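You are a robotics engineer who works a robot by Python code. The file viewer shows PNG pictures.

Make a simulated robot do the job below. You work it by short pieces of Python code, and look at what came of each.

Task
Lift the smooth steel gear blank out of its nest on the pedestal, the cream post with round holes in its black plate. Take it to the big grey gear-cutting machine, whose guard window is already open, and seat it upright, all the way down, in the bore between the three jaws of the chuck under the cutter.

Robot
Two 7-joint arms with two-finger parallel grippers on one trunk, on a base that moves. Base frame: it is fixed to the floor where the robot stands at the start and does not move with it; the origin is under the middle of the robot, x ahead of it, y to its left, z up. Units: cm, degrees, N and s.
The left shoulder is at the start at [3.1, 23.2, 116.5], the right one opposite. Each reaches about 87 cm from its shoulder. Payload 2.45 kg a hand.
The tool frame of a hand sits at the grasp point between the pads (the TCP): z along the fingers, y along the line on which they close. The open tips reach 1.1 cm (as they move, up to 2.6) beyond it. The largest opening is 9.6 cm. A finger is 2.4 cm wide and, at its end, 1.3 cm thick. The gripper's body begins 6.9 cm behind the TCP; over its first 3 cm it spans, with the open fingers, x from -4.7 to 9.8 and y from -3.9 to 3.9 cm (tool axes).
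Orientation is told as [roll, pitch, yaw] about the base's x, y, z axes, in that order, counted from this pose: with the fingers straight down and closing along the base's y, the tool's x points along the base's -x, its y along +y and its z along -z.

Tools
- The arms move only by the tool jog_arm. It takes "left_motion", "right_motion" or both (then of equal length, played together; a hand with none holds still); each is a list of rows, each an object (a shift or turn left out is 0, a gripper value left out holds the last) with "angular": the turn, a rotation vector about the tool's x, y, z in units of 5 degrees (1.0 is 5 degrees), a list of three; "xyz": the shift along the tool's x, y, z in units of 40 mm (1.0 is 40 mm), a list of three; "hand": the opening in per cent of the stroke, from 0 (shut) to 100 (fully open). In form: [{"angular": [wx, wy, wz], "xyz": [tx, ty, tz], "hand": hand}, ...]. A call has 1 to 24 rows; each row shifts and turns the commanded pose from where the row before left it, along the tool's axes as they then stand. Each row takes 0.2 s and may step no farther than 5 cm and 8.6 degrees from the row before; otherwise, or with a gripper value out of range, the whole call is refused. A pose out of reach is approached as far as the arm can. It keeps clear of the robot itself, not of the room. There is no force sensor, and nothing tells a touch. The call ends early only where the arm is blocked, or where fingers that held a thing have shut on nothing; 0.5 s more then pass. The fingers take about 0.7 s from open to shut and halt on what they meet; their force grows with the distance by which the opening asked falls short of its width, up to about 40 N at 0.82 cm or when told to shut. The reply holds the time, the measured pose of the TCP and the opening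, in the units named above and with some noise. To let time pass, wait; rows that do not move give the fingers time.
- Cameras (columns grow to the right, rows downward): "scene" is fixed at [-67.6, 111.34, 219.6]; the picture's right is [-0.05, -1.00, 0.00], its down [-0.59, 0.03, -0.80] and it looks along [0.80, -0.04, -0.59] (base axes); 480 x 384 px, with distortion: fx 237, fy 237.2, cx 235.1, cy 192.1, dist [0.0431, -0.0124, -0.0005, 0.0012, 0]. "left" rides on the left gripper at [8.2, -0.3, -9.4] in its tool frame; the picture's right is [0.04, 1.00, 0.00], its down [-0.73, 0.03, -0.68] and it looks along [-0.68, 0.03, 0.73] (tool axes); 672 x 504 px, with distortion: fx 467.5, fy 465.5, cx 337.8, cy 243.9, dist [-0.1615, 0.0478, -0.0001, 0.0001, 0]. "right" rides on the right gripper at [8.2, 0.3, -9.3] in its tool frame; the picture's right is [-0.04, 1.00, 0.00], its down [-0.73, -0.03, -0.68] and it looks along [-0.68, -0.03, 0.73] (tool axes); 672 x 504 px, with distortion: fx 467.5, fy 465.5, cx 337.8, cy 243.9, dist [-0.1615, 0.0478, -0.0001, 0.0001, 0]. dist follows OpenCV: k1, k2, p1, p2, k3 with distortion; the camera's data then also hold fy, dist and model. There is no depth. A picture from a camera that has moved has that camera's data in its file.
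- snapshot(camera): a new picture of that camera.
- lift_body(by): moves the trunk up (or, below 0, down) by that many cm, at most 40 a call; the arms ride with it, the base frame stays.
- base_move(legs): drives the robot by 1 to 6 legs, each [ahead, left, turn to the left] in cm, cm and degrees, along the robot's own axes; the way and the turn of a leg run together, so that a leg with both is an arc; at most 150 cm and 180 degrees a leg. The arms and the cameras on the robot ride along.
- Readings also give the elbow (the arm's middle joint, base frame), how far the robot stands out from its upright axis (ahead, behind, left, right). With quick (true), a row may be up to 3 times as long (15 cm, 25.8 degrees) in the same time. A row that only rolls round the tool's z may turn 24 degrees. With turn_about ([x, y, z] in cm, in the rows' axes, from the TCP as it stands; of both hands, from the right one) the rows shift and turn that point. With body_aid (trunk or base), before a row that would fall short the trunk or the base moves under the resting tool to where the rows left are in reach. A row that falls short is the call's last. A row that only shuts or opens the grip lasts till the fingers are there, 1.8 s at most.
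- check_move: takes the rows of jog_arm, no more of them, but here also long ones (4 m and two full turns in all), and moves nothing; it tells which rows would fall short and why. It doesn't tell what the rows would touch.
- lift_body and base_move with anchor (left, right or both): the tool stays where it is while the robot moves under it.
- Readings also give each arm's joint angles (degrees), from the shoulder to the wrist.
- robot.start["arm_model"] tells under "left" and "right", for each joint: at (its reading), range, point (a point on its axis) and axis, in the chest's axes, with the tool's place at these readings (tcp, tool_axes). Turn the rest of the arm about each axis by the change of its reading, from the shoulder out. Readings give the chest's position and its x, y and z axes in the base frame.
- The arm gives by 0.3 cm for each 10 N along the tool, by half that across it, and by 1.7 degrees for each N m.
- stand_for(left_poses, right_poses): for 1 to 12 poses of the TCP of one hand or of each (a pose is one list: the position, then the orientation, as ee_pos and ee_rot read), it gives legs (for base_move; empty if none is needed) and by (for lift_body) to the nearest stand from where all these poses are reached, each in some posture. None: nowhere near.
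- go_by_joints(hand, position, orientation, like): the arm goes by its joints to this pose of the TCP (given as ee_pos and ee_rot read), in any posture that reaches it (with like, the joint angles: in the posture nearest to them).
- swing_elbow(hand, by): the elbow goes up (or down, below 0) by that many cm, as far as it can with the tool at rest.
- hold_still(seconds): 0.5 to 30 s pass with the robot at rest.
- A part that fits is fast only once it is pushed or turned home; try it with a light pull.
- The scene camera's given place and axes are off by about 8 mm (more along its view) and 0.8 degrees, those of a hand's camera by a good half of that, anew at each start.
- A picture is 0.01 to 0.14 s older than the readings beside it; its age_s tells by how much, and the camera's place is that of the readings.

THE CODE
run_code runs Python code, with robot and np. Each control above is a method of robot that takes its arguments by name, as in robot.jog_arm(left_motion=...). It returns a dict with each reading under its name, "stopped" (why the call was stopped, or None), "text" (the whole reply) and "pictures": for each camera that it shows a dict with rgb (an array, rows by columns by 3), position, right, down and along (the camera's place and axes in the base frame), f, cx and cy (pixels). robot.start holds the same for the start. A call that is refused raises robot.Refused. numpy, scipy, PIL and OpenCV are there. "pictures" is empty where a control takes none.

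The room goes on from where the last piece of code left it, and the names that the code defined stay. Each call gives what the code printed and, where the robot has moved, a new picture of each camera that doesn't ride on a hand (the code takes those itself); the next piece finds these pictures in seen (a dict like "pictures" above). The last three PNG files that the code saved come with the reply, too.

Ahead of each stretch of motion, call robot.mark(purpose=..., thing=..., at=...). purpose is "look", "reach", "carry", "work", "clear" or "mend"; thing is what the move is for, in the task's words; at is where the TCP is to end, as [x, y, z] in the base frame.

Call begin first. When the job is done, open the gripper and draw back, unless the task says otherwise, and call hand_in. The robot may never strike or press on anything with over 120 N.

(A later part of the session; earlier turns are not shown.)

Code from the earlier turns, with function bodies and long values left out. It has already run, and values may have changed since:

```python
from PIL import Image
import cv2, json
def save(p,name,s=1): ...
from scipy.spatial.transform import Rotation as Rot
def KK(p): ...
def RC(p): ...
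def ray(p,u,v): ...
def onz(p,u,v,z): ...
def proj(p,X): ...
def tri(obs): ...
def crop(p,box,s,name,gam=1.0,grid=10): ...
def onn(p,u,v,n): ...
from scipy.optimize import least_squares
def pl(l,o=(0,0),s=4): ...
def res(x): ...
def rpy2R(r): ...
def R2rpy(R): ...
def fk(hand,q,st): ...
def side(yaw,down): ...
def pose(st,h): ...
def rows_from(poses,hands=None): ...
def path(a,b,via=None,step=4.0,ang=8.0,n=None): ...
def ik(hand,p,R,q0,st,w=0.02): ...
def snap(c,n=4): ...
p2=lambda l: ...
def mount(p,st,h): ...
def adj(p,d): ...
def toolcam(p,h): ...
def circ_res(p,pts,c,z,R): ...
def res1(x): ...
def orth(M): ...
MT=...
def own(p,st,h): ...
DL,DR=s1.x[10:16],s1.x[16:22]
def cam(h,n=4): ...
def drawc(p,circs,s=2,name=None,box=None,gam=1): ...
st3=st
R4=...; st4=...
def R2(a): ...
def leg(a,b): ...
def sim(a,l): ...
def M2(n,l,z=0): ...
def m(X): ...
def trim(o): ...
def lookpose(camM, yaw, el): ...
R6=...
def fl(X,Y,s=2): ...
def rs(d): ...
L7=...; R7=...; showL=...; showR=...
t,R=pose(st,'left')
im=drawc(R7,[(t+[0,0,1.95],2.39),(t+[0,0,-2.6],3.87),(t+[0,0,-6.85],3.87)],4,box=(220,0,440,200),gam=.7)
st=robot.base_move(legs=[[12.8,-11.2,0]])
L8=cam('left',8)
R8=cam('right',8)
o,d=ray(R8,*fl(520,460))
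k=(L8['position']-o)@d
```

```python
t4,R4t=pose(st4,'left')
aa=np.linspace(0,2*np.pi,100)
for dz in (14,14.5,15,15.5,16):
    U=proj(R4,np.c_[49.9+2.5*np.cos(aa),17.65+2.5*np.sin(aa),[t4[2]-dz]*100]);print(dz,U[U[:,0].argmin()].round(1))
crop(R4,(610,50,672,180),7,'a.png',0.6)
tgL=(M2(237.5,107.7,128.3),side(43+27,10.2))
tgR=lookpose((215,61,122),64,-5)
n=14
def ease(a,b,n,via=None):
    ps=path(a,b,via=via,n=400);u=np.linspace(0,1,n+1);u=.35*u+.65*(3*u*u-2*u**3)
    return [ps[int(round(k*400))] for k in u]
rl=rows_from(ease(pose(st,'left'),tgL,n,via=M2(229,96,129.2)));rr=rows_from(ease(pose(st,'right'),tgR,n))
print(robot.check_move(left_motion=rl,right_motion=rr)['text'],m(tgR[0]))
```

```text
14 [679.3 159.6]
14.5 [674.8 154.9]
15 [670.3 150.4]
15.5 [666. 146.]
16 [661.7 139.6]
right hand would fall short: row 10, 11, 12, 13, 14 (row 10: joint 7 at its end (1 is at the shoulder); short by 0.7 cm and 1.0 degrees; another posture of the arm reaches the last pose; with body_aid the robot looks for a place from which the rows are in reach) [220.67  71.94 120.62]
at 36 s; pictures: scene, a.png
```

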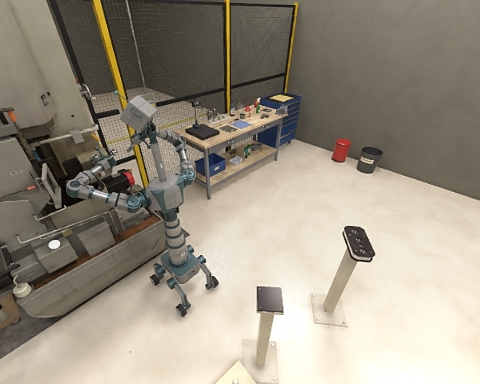

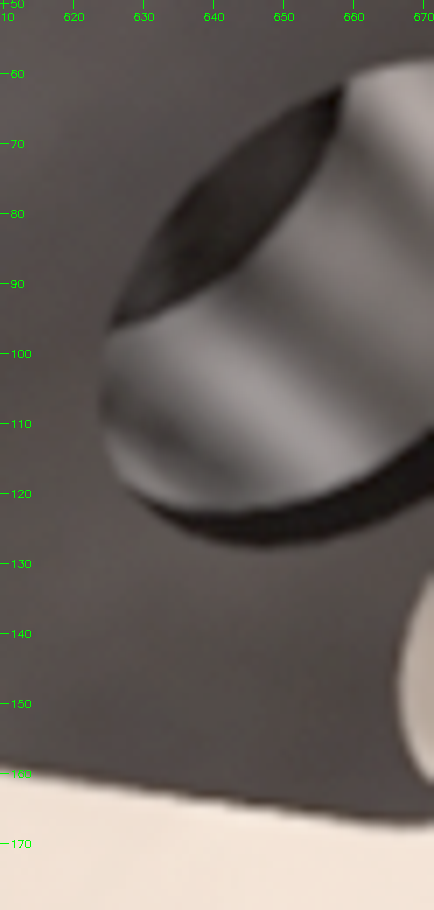

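```python
def lookpose2(camM,yaw,el,roll):
    _,R=lookpose(camM,yaw,el);R=Rot.from_rotvec((R@MT['right'][1][2])*np.radians(roll)).as_matrix()@R
    return M2(*camM)-R@MT['right'][0],R
tgL=(M2(237.5,107.7,128.6),side(43+27,10.2))
rl=rows_from(ease(pose(st,'left'),tgL,n,via=M2(229,96,129.2)))
for c,yaw,el in [((215,61,122),64,-5),((215,61,122),60,-7)]:
  for roll in (-25,-12,0,12,25):
    tgR=lookpose2(c,yaw,el,roll)
    rr=rows_from(ease(pose(st,'right'),tgR,n))
    print(c,yaw,roll,robot.check_move(left_motion=rl,right_motion=rr)['text'][:110])
```

```text
(215, 61, 122) 64 -25 right hand would fall short: row 10, 11, 12, 13, 14 (row 10: joint 7 at its end (1 is at the shoulder); short 
(215, 61, 122) 64 -12 right hand would fall short: row 10, 11, 12, 13, 14 (row 10: joint 7 at its end (1 is at the shoulder); short 
(215, 61, 122) 64 0 right hand would fall short: row 10, 11, 12, 13, 14 (row 10: joint 7 at its end (1 is at the shoulder); short 
(215, 61, 122) 64 12 right hand would fall short: row 11, 12, 13, 14 (row 11: joint 7 at its end (1 is at the shoulder); short by 2
(215, 61, 122) 64 25 right hand would fall short: row 11, 12, 13, 14 (row 11: joint 7 at its end (1 is at the shoulder); short by 0
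(215, 61, 122) 60 -25 right hand would fall short: row 11, 12, 13, 14 (row 11: joint 7 at its end (1 is at the shoulder); short by 2
(215, 61, 122) 60 -12 right hand would fall short: row 11, 12, 13, 14 (row 11: joint 7 at its end (1 is at the shoulder); short by 2
(215, 61, 122) 60 0 right hand would fall short: row 11, 12, 13, 14 (row 11: joint 7 at its end (1 is at the shoulder); short by 1
(215, 61, 122) 60 12 right hand would fall short: row 11, 12, 13, 14 (row 11: joint 7 at its end (1 is at the shoulder); short by 0
(215, 61, 122) 60 25 right hand would fall short: row 12, 13, 14 (row 12: joint 7 at its end (1 is at the shoulder); short by 1.4 c
at 36 s; pictures: scene
```

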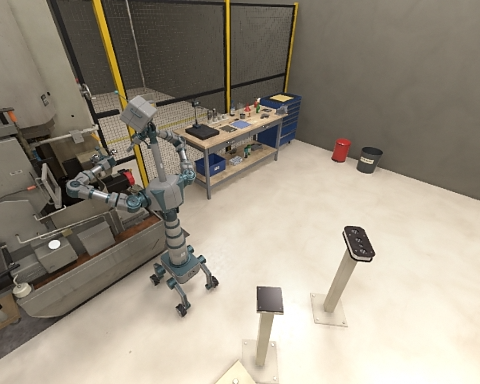

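```python
pts=np.array([M2(237.5,107.7,111),M2(237.5,107.7,128)])
for c in [(214,61,121),(210,63,121),(207,68,121)]:
  for yaw,el,roll in [(50,-5,0),(45,-5,0),(40,-5,0),(35,-5,0),(50,-5,25),(50,-15,0),(50,5,0),(50,5,25)]:
    tgR=lookpose2(c,yaw,el,roll)
    rr=rows_from(ease(pose(st,'right'),tgR,n))
    fake=adj(own(R8,{'right_ee_pos':tgR[0],'right_ee_rot':R2rpy(tgR[1])},'right'),DR)
    print(c,yaw,el,roll,((np.array([671,503])-proj(fake,pts))*2).round(0).tolist(),robot.check_move(left_motion=rl,right_motion=rr)['text'][:80])
```

```text
(214, 61, 121) 50 -5 0 [[424.0, 627.0], [410.0, 321.0]] every row is in reach
(214, 61, 121) 45 -5 0 [[341.0, 634.0], [324.0, 322.0]] every row is in reach
(214, 61, 121) 40 -5 0 [[255.0, 642.0], [235.0, 323.0]] every row is in reach
(214, 61, 121) 35 -5 0 [[166.0, 651.0], [143.0, 323.0]] every row is in reach
(214, 61, 121) 50 -5 25 [[492.0, 717.0], [349.0, 446.0]] every row is in reach
(214, 61, 121) 50 -15 0 [[420.0, 467.0], [396.0, 152.0]] right hand would fall short: row 13, 14 (row 13: joint 7 at its end (1 is at the
(214, 61, 121) 50 5 0 [[425.0, 791.0], [418.0, 484.0]] every row is in reach
(214, 61, 121) 50 5 25 [[561.0, 865.0], [425.0, 589.0]] every row is in reach
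(210, 63, 121) 50 -5 0 [[504.0, 622.0], [492.0, 320.0]] every row is in reach
(210, 63, 121) 45 -5 0 [[423.0, 627.0], [408.0, 322.0]] every row is in reach
(210, 63, 121) 40 -5 0 [[339.0, 633.0], [322.0, 323.0]] every row is in reach
(210, 63, 121) 35 -5 0 [[253.0, 641.0], [233.0, 324.0]] every row is in reach
(210, 63, 121) 50 -5 25 [[562.0, 678.0], [422.0, 410.0]] every row is in reach
(210, 63, 121) 50 -15 0 [[499.0, 460.0], [481.0, 151.0]] every row is in reach
(210, 63, 121) 50 5 0 [[506.0, 786.0], [499.0, 483.0]] every row is in reach
(210, 63, 121) 50 5 25 [[633.0, 826.0], [498.0, 555.0]] every row is in reach
(207, 68, 121) 50 -5 0 [[600.0, 626.0], [589.0, 313.0]] every row is in reach
(207, 68, 121) 45 -5 0 [[520.0, 630.0], [507.0, 315.0]] every row is in reach
(207, 68, 121) 40 -5 0 [[438.0, 635.0], [423.0, 316.0]] every row is in reach
(207, 68, 121) 35 -5 0 [[355.0, 641.0], [338.0, 317.0]] every row is in reach
(207, 68, 121) 50 -5 25 [[650.0, 642.0], [507.0, 362.0]] every row is in reach
(207, 68, 121) 50 -15 0 [[595.0, 464.0], [583.0, 142.0]] every row is in reach
(207, 68, 121) 50 5 0 [[604.0, 791.0], [595.0, 476.0]] every row is in reach
(207, 68, 121) 50 5 25 [[723.0, 789.0], [582.0, 508.0]] every row is in reach
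at 36 s; pictures: scene
```

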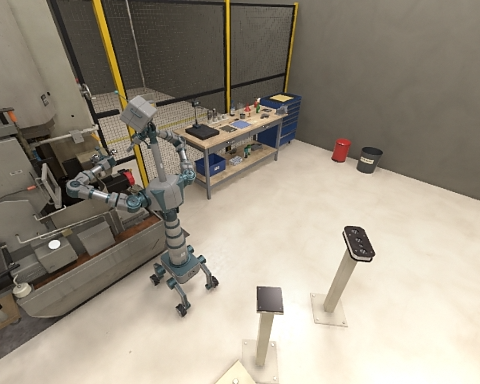

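```python
tgR=lookpose2((213,62,121),51,0,0)
rr=rows_from(ease(pose(st,'right'),tgR,n))
r=robot.check_move(left_motion=rl,right_motion=rr);print(r['text'])
if r['text'].startswith('every'):
    robot.mark(purpose='carry',thing='gear blank',at=tgL[0].tolist())
    st=robot.jog_arm(left_motion=rl,right_motion=rr);print(st['text'])
    L9=cam('left',8);R9=cam('right',8);st9=st
    print(m(pose(st,'left')[0]),m(np.array(st['left_elbow'])))
    showL(L9);showR(R9)
```

```text
every row is in reach
clock: 39.7
left_ee_pos: [100.06, 241.06, 128.29]
left_ee_rot: [-0.3, 79.4, -110.3]
left_width: 4.71
left_joint angles: [115.1, 36.1, -103.4, 56.1, -142.8, 49.2, 67.6]
left_elbow: [65.85, 205.04, 127.05]
right_ee_pos: [112.7, 203.35, 120.78]
right_ee_rot: [-0.4, -47.1, 93.9]
right_width: 9.59
right_joint angles: [101.8, 15.1, -70.1, 75.9, -97.6, 67.0, -167.1]
right_elbow: [118.82, 158.13, 122.68]
left joints allow a turn about the tool's z of: [250.0, -120.0]
right joints allow a turn about the tool's z of: [360.0, 0.0]
trunk travel left (down, up): [-33.3, 23.4]
robot x, y, heading: [72.4, 153.65, 43.9]
stands out: [84.5, 31.1, 48.6, 36.6]
chest position: [73.27, 156.06, 116.39]
chest axes: [[0.719, 0.6923, -0.0615], [-0.6938, 0.7202, -0.0048], [0.0409, 0.0461, 0.9981]]
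[237.58 108.06 128.29] [188.   105.05 127.05]
at 40 s; pictures: scene, left.png, right.png
```

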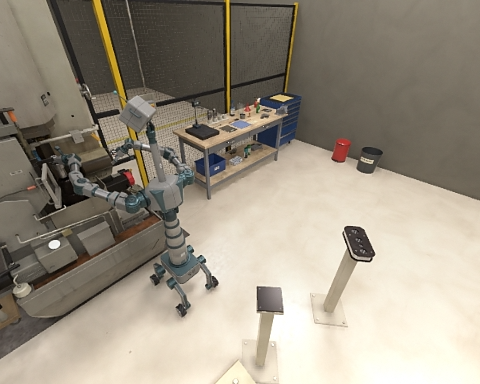

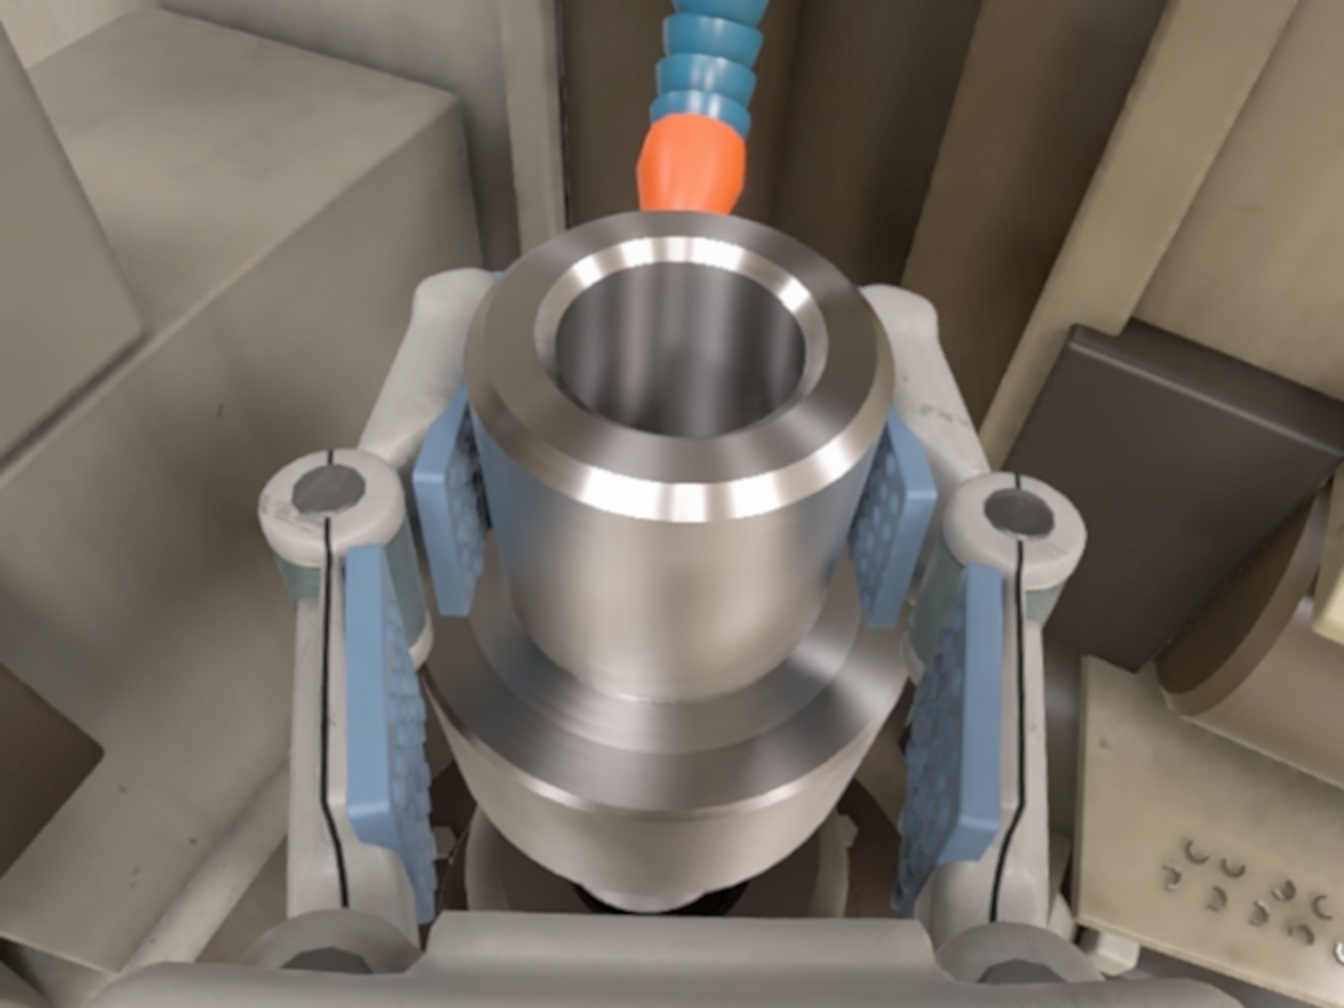

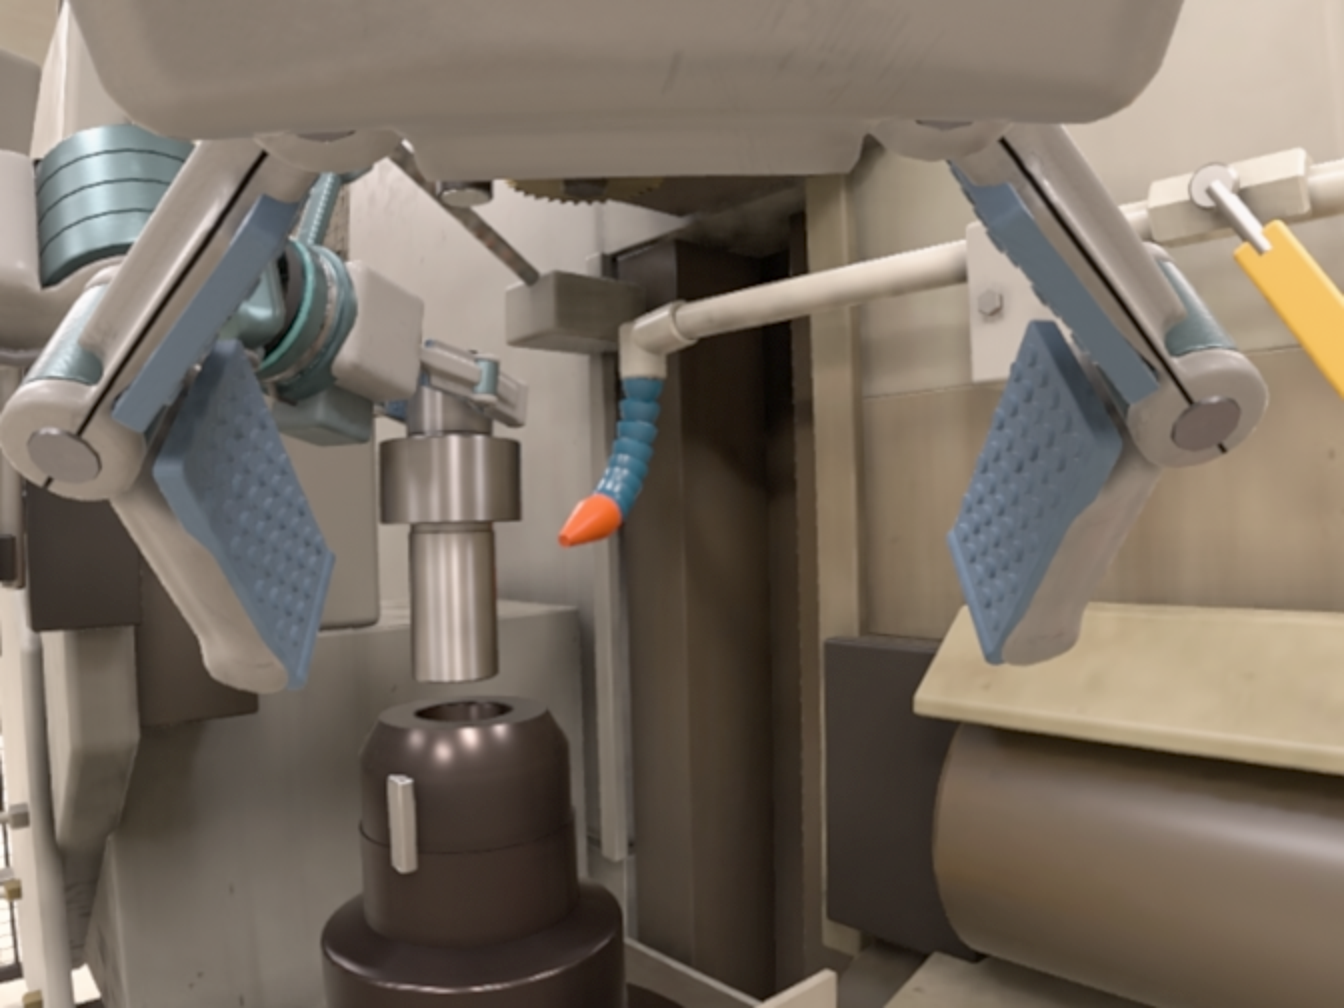

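```python
crop(L9,(215,385,445,465),6,'a.png',0.5)
crop(R9['rgb'][::-1,::-1],(170,300,300,430),9,'b.png',0.6)
crop(R9['rgb'][::-1,::-1],(170,200,290,350),8,'c.png',0.7)
```

```text
at 40 s; pictures: a.png, b.png, c.png
```

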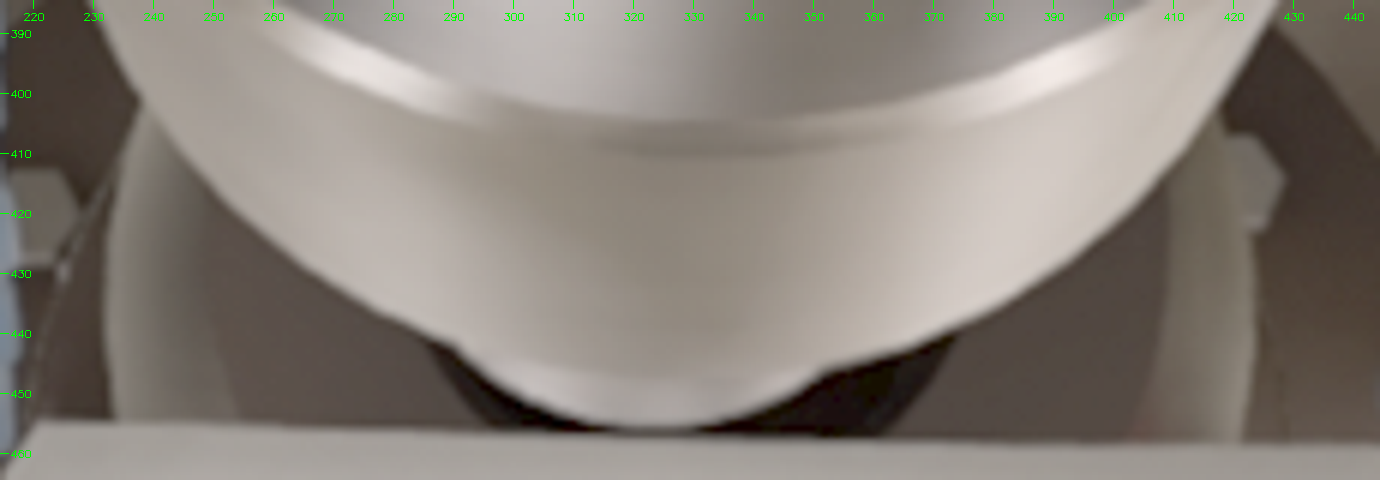

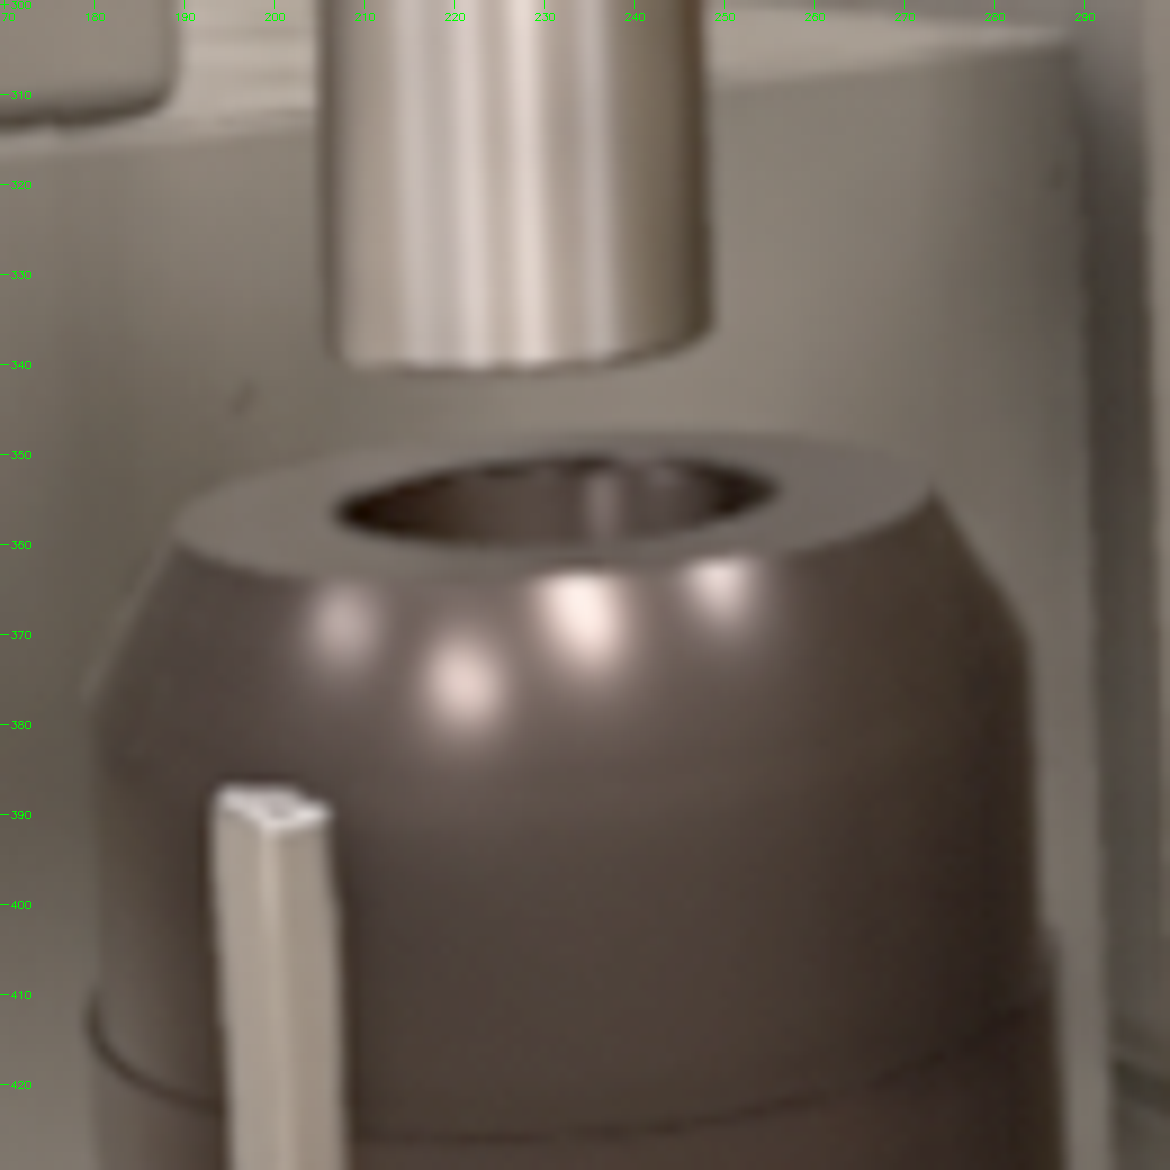

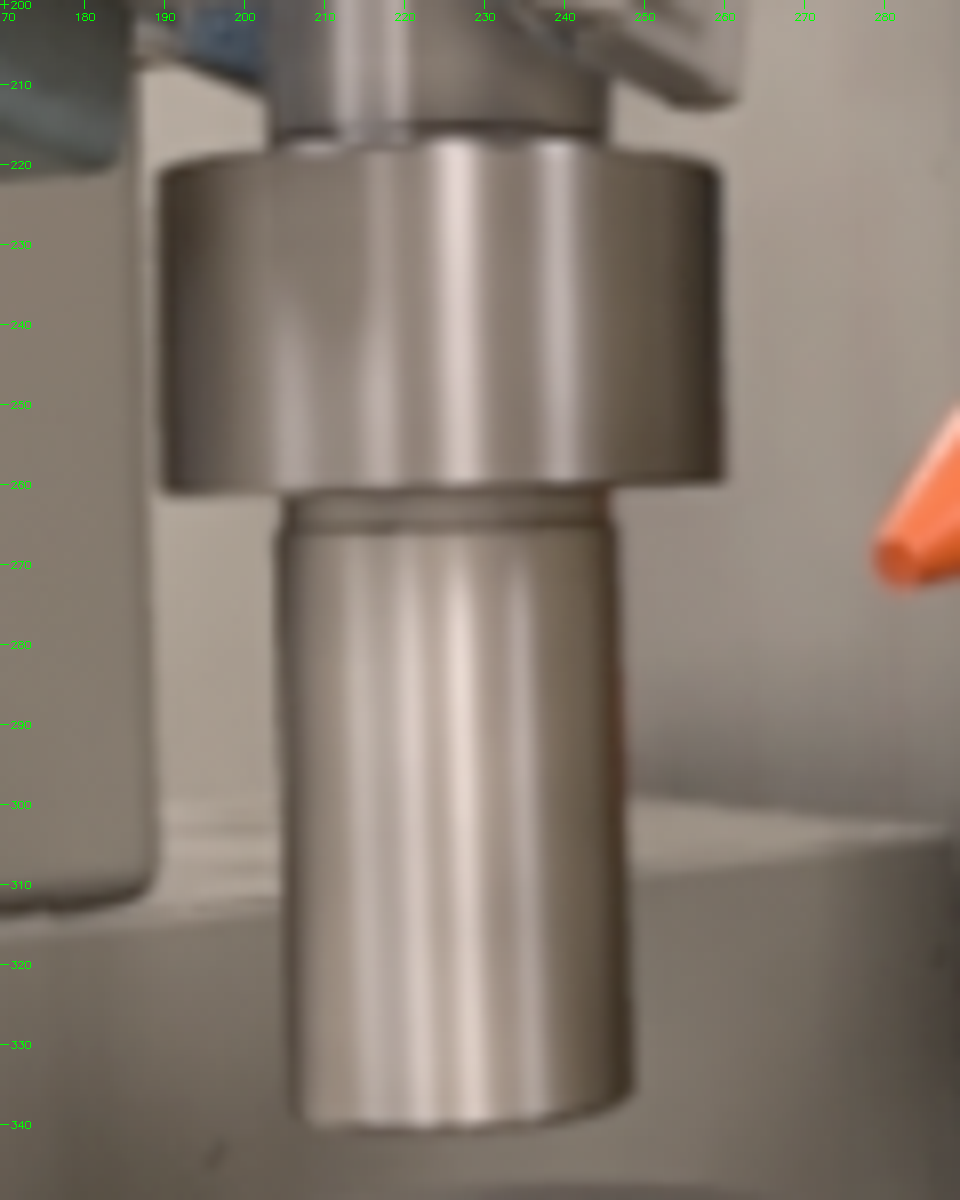

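```python
def flp(l,o,s): return [(671-u,503-v) for u,v in pl(l,o,s)]
a_=lambda l:pl(l,(215,385),6); b_=lambda l:flp(l,(170,300),9); c_=lambda l:flp(l,(170,200),8)
L9bore=a_([(430,340),(455,385),(490,425),(953,340),(925,392),(885,435)]);L9top=a_([(215,330),(235,410),(1169,220),(1160,340),(1135,420)])
L9body=a_([(120,190),(105,300),(113,410),(1245,220),(1256,320),(1243,430)])
L9sh=a_([(465,358),(500,387),(560,413),(645,427),(730,417),(790,395),(820,374)]);L9col=a_([(100,30),(160,130),(280,250),(400,322),(900,352),(1050,278),(1180,158),(1250,50)])
L9stub=p2([(464,365),(490,445),(575,503),(690,521),(800,497),(870,442),(894,378)])
R9bore=b_([(333,513),(400,480),(500,463),(600,456),(700,460),(780,489),(720,520),(620,540),(500,547),(400,540)])
R9top=b_([(174,527),(250,475),(400,445),(700,430),(850,443),(935,485),(870,530),(780,553),(300,578),(220,562)])
R9sh=b_([(380,372),(500,375),(620,365),(690,345)])
L8bore=pl([(246,390),(280,305),(380,222),(540,182),(660,205),(732,300),(690,395),(560,482),(420,515),(300,485)],(70,95),8)
L8top=pl([(85,450),(120,330),(250,200),(420,125),(600,98),(770,128),(880,225),(870,390),(760,510),(600,595),(420,632),(220,615)],(70,95),8)
L7bore=pl([(332,355),(380,265),(480,215),(580,205),(720,235),(808,340),(750,425),(580,478),(420,450)],(225,35),9)
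L7top=pl([(175,360),(230,250),(400,160),(580,140),(780,170),(920,260),(966,360),(900,475),(740,555),(570,574)],(225,35),9)
AA=np.linspace(0,2*np.pi,721)
def cres(p,pts,C,R,ax=np.array([0,0,1.])):
    e1=np.cross(ax,[0,1,0.]);e1/=np.linalg.norm(e1);e2=np.cross(ax,e1)
    U=proj(p,C+R*(np.outer(np.cos(AA),e1)+np.outer(np.sin(AA),e2)));r=[]
    for q in pts:
        i=np.argmin((((U[:-1]+U[1:])/2-q)**2).sum(1));t=U[i+1]-U[i];t/=np.linalg.norm(t);d=q-U[i];r.append(d[0]*t[1]-d[1]*t[0])
    return r
def sil(p,pts,C,R,ax=np.array([0,0,1.])):
    r=[]
    for u,v in pts:
        o,d=ray(p,u,v);nn=np.cross(d,ax);nn/=np.linalg.norm(nn);r.append((abs((C-o)@nn)-R)*467/np.linalg.norm(C-o))
    return r
def res9(x):
    C=M2(*x[:3]);rb,rt,rbody=x[3:6];B=M2(*x[6:9]);ax=M2(x[9]/57.3,x[10]/57.3,1);ax/=np.linalg.norm(ax);rs_,Lsh=x[11:13]
    Rr=adj(R9,x[13:19]);l8=adj(L8,np.r_[x[19:22],0,0,0]);l7=adj(L7,np.r_[x[22:25],0,0,0])
    r=cres(L9,L9bore,C,rb)+cres(L9,L9top,C,rt)+cres(L9,L9body,C-[0,0,2.2],rbody)+cres(Rr,R9bore,C,rb)+cres(Rr,R9top,C,rt)+cres(l8,L8bore,C,rb)+cres(l8,L8top,C,rt)+cres(l7,L7bore,C,rb)+cres(l7,L7top,C,rt)
    r+=sil(Rr,b_([(85,720),(92,950),(1031,680),(1040,900)]),C,rbody)
    r+=cres(L9,L9sh,B,rs_,ax)+cres(L9,L9col,B+ax*Lsh,3.87,ax)+cres(L9,L9stub,B+ax*(Lsh+8.8),2.38,ax)+cres(Rr,R9sh,B,rs_,ax)
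    r+=sil(Rr,c_([(157,200),(161,480),(722,200),(726,470)]),B,3.87,ax)+sil(Rr,c_([(274,560),(289,1080),(618,560),(635,1070)]),B,rs_,ax)
    r+=[proj(Rr,B+ax*(Lsh-.1))[0,1]-c_([(443,490)])[0][1]]
    r=list(np.array(r)/.5)+list(x[13:19]/.4)+list(x[19:25]/.15)
    return r
s9=least_squares(res9,[237.9,107.6,111,2.75,4.6,5.8,237.5,108,113,0,0,2.4,8.4]+[0]*12,diff_step=None)
x=s9.x;sd=np.sqrt(np.diag(np.linalg.inv(s9.jac.T@s9.jac)))
print('chuck',x[:6].round(2),'\nblank',x[6:13].round(2),'\ncams',x[13:].round(2),np.std(s9.fun),np.abs(s9.fun).max());print(sd[:13].round(2))
print(m(pose(st,'left')[0]), m(pose(st,'left')[1]@pose(st3,'left')[1].T@[0,0,57.3]))
```

```text
chuck [237.68 107.8  110.89   2.76   4.57   5.81] 
blank [ 2.3735e+02  1.0802e+02  1.1289e+02  3.2000e-01 -6.0000e-02  2.3400e+00
  8.5400e+00] 
cams [-0.09 -0.1  -0.16  0.17  0.04  0.14 -0.21  0.1   0.21  0.06  0.24  0.03] 0.958538578581842 3.335024604887746
[0.03 0.01 0.06 0.01 0.01 0.02 0.02 0.01 0.06 0.08 0.06 0.02 0.06]
[237.58 108.06 128.29] [ 0.3   0.07 57.3 ]
at 40 s; pictures: none, as the robot has not moved
```

```python
CH=M2(*s9.x[:3]);t,R=pose(st,'left')
ax=M2(.31/57.3,0,1);ax/=np.linalg.norm(ax)
RI=Rot.from_rotvec(np.cross(ax,[0,0,1])).as_matrix()@R
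TI=M2(237.82,107.86,0)
ps=[(t,R),(np.r_[(.3*t+.7*TI)[:2],127.9],RI)]+[(TI+[0,0,z],RI) for z in (127.3,126.7,126.2,125.8)]
robot.mark(purpose='carry',thing='gear blank',at=(TI+[0,0,118]).tolist())
st=robot.jog_arm(left_motion=rows_from(ps));print(st['stopped'],m(pose(st,'left')[0]),st['left_ee_rot'],st['left_width'])
L10=cam('left');R10=cam('right');st10=st
crop(L10,(215,385,445,465),6,'a.png',0.5)
crop(R10['rgb'][::-1,::-1],(170,300,300,400),9,'b.png',0.6)
```

```text
None [237.89 107.84 125.82] [1.2, 79.7, -108.8] 4.71
at 41 s; pictures: scene, a.png, b.png
```

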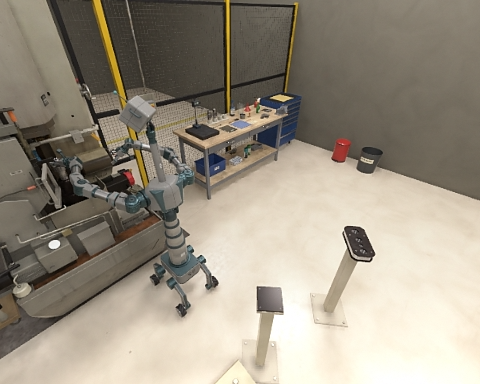

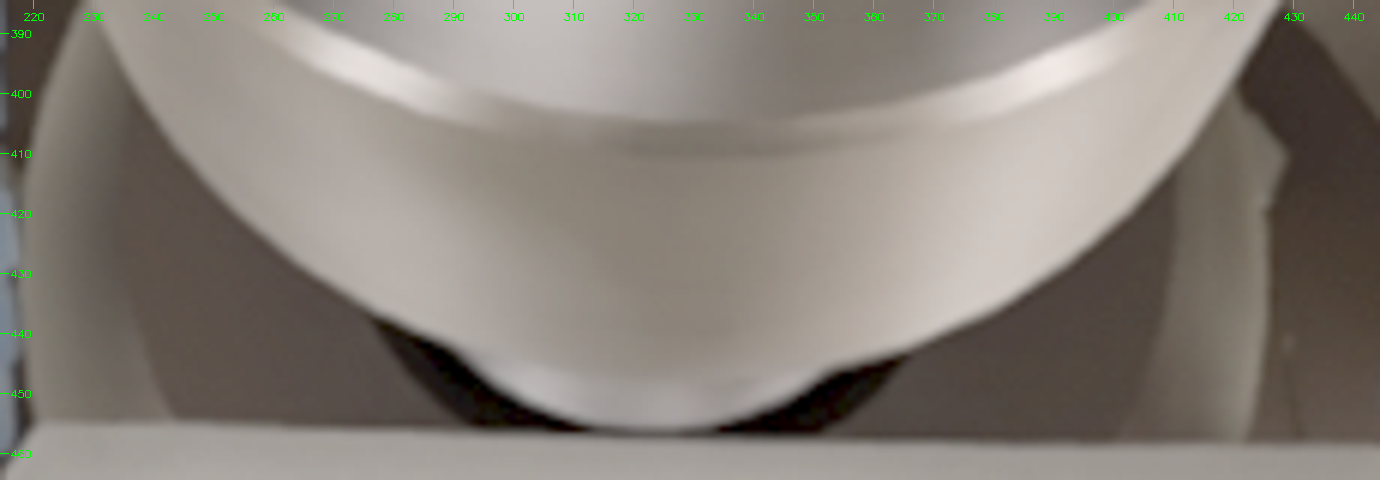

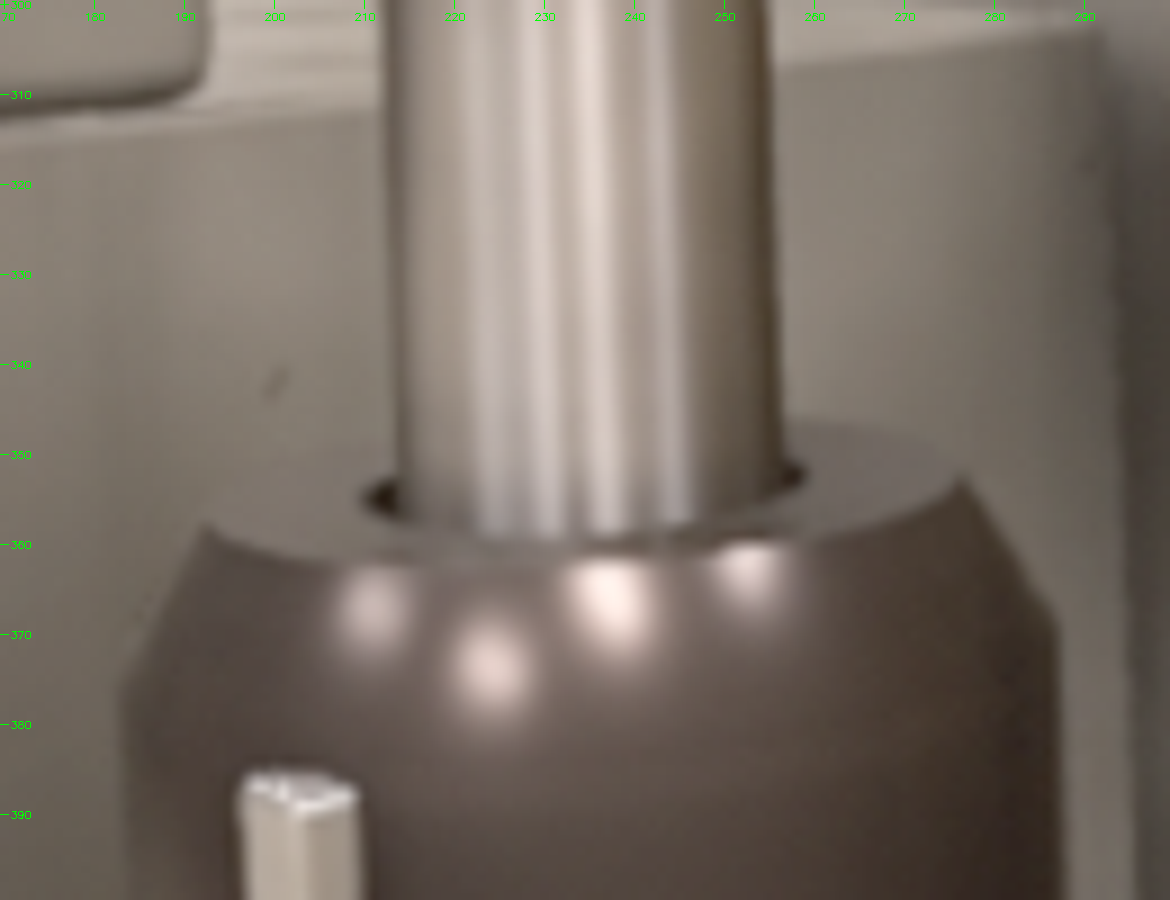

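```python
TI=M2(237.83,107.9,0)
def down(z,stepz=.6):
    global st
    t,R=pose(st,'left');n=max(1,int(np.ceil((t[2]-z)/stepz)))
    ps=[(t,R)]+[(TI+[0,0,zz],RI) for zz in np.linspace(t[2],z,n+1)[1:]]
    st=robot.jog_arm(left_motion=rows_from(ps))
    t,R=pose(st,'left')
    print(z,st['stopped'],m(t),np.degrees(Rot.from_matrix(RI.T@R).as_rotvec()).round(2),st['left_width'],st['chest position'],st['chest axes'][2],st['left_joint angles'])
    return t[2]-z
def edges(p):
    g=cv2.GaussianBlur(p['rgb'].astype(np.float32),(0,0),1);out=[]
    for (u0,u1,v0,v1) in [(335,345,85,116),(335,345,125,140),(340,350,205,230)]:
        d=np.abs(np.gradient(g[:,u0:u1].mean(1),axis=0)).sum(1);i=v0+d[v0:v1].argmax();out.append(round(float(i+.5*(d[i-1]-d[i+1])/(d[i-1]-2*d[i]+d[i+1])),1))
    return out
print(edges(L9),edges(L10))
down(122.6)
L11=cam('left');R11=cam('right');print(edges(L11))
showL(L11)
crop(R11['rgb'][::-1,::-1],(150,200,310,400),5,'b.png',0.6)
```

```text
[104.7, 130.3, 219.2] [104.6, 130.3, 219.1]
122.6 None [237.77 107.87 122.59] [-0.09  0.03 -0.08] 4.71 [73.29, 156.06, 116.39] [0.0412, 0.0461, 0.9981] [110.8, 38.3, -105.0, 60.8, -150.0, 48.8, 76.8]
[104.3, 130.3, 218.4]
at 43 s; pictures: scene, left.png, b.png
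```

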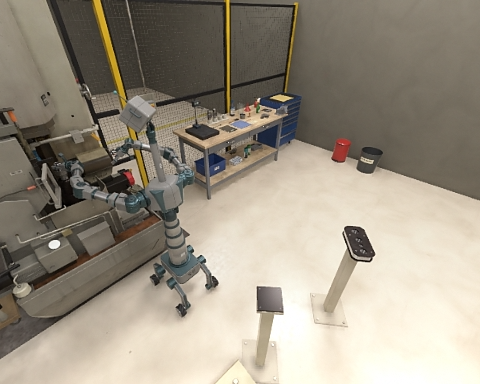

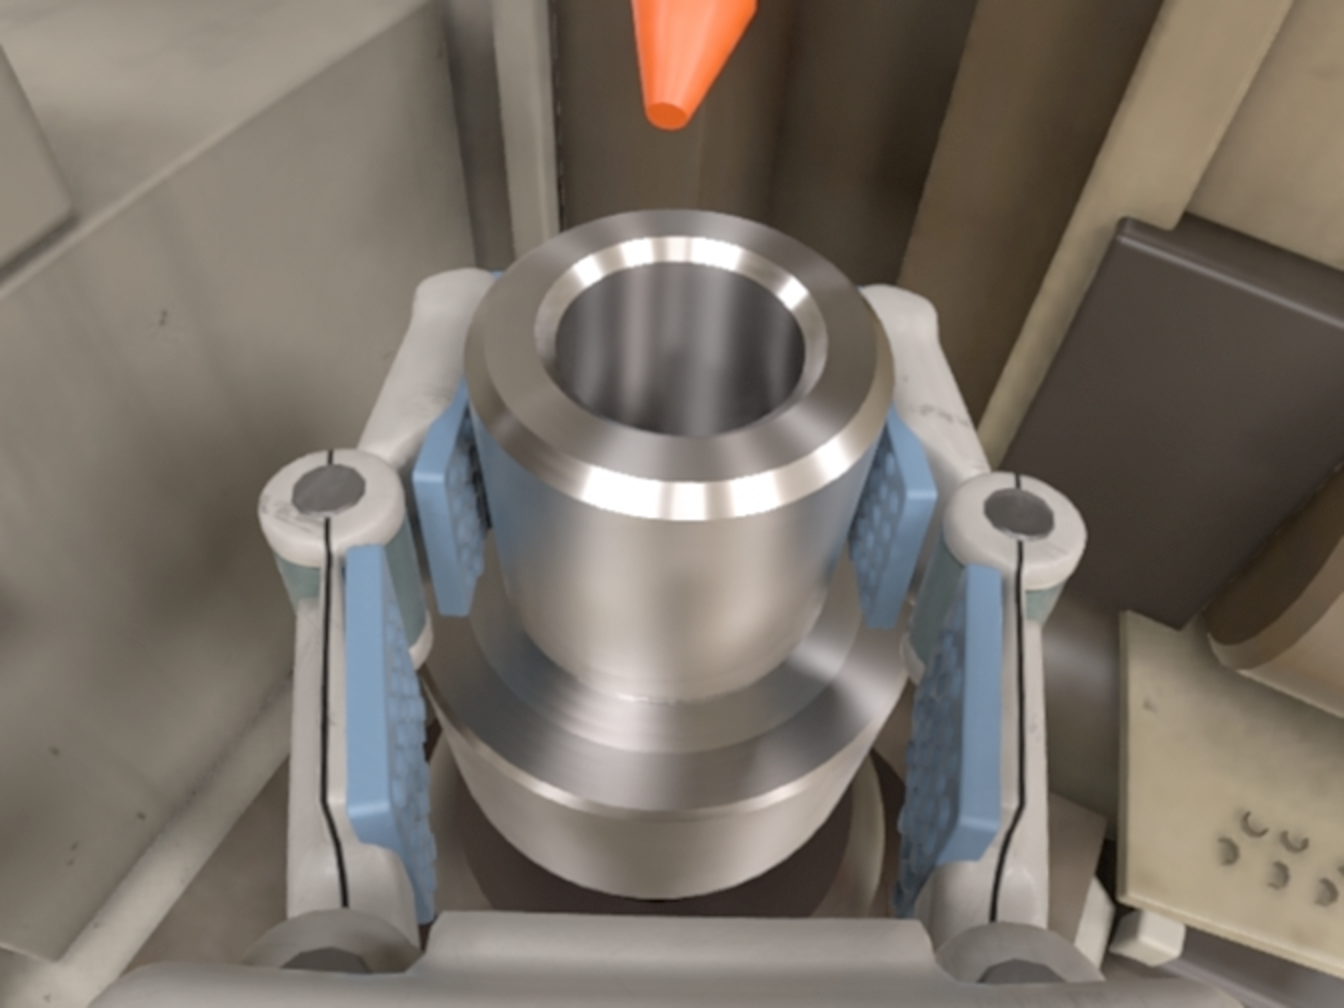

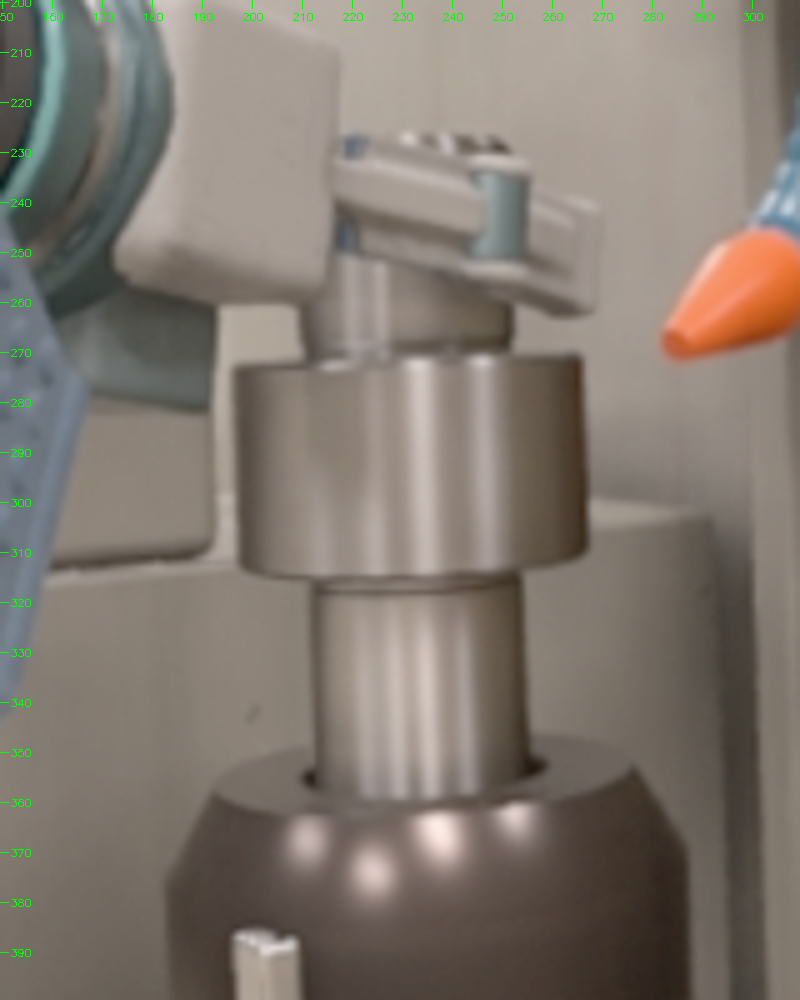

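```python
TI=M2(237.84,107.87,0)
robot.mark(purpose='work',thing='gear blank into the chuck bore',at=(TI+[0,0,117.7]).tolist())
for z in (121.8,121.0,120.2,119.4,118.6,117.8,117.3):
    e=down(z,.45)
    Lx=cam('left',2);ed=edges(Lx);print(round(e,2),ed)
    if e>0.15 or st['stopped'] or abs(ed[0]-104.4)>2: break
R12=cam('right');L12=Lx;st12=st
showL(Lx)
crop(R12['rgb'][::-1,::-1],(150,200,310,400),5,'b.png',0.6)
```

```text
121.8 None [237.91 107.88 121.89] [-0.19  0.13 -0.08] 4.71 [73.28, 156.06, 116.39] [0.0411, 0.0461, 0.9981] [110.1, 38.5, -105.0, 61.2, -151.0, 48.8, 77.8]
0.09 [104.4, 130.2, 218.1]
121.0 None [237.75 107.89 120.94] [-0.09  0.03 -0.08] 4.71 [73.29, 156.05, 116.39] [0.0411, 0.046, 0.9981] [109.2, 38.7, -104.9, 61.6, -152.1, 48.7, 78.9]
-0.06 [104.4, 130.2, 217.8]
120.2 None [238.01 107.96 120.37] [0.54 0.13 0.31] 4.71 [73.15, 156.02, 116.52] [0.0406, 0.0451, 0.9982] [109.0, 38.2, -105.9, 61.2, -152.5, 49.0, 79.8]
0.17 [104.4, 130.2, 217.3]
at 45 s; pictures: scene, left.png, b.png
```

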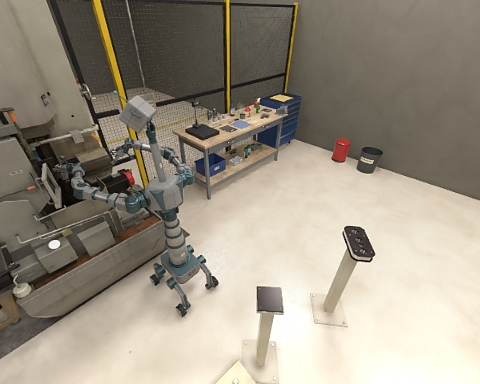

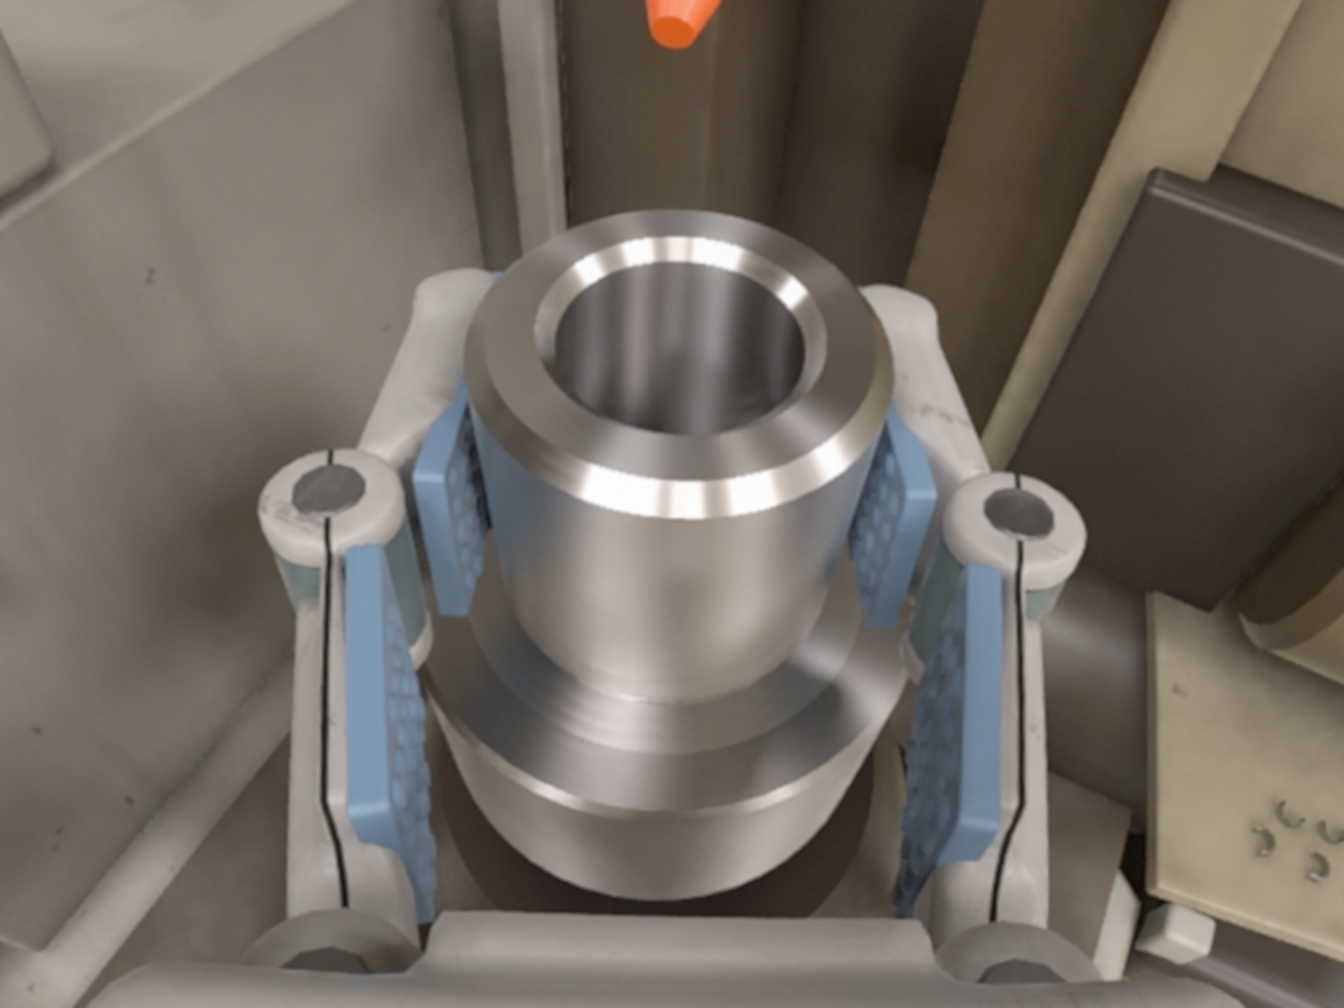

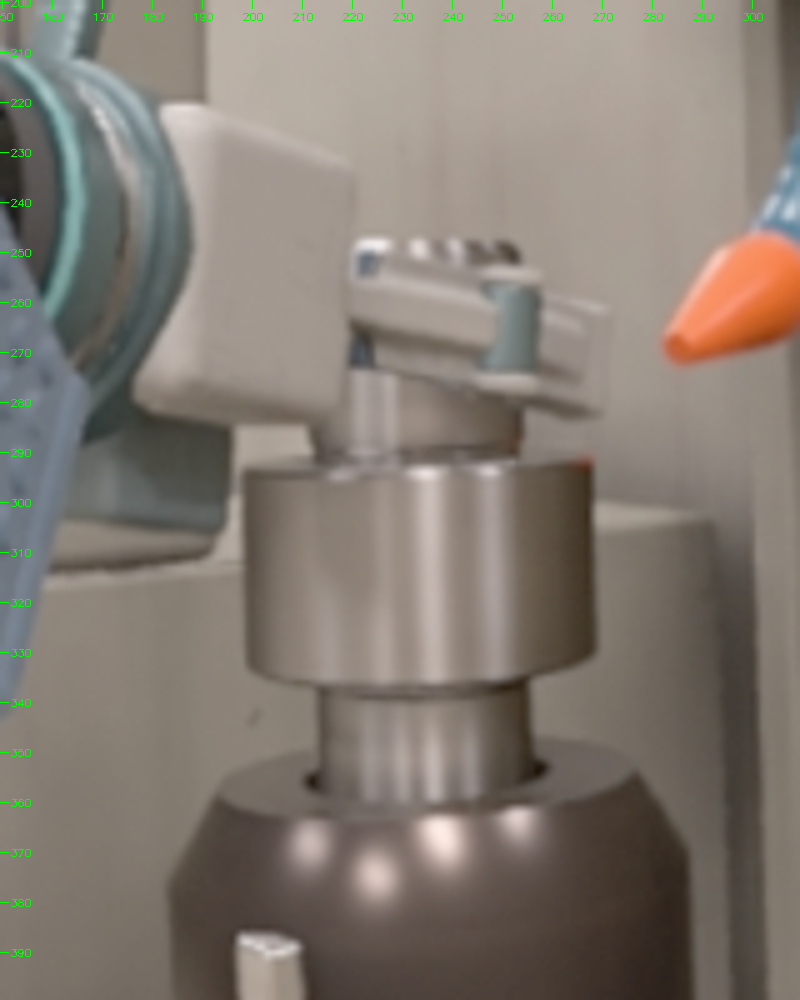

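```python
def gap(p):
    g=p['rgb'][::-1,::-1].astype(np.float32).mean(2);ref=R12['rgb'][::-1,::-1].astype(np.float32).mean(2);out=[]
    for (x0,y0,x1,y1) in [(192,322,275,342),(185,355,285,400)]:
        r=cv2.matchTemplate(cv2.resize(g[y0-8:y1+25,x0-8:x1+8],None,fx=8,fy=8,interpolation=cv2.INTER_CUBIC),cv2.resize(ref[y0:y1,x0:x1],None,fx=8,fy=8,interpolation=cv2.INTER_CUBIC),cv2.TM_CCOEFF_NORMED)
        out.append(np.array(cv2.minMaxLoc(r)[3])/8-8)
    return ((out[0]-out[1])*0.11).round(3)
def rel(d,n=2,hand=None):
    global st
    t,R=pose(st,'left');st=robot.jog_arm(left_motion=rows_from([(t+np.array(d)*k/n,R) for k in range(n+1)],hand))
    t,R=pose(st,'left');print(st['stopped'],m(t),np.degrees(Rot.from_matrix(RI.T@R).as_rotvec()).round(2),st['left_width'],st['chest position'],st['chest axes'][2])
rel(M2(-.1,-.05,-.7))
L13=cam('left');R13=cam('right');print(edges(L13),gap(R13))
crop(R13['rgb'][::-1,::-1],(150,200,310,400),5,'b.png',0.6)
```

```text
None [237.72 107.77 120.44] [0.53 0.72 0.15] 4.71 [73.1, 155.74, 116.44] [0.0397, 0.043, 0.9983]
[104.4, 130.2, 217.3] [-0.069  0.069]
at 46 s; pictures: scene, b.png
```

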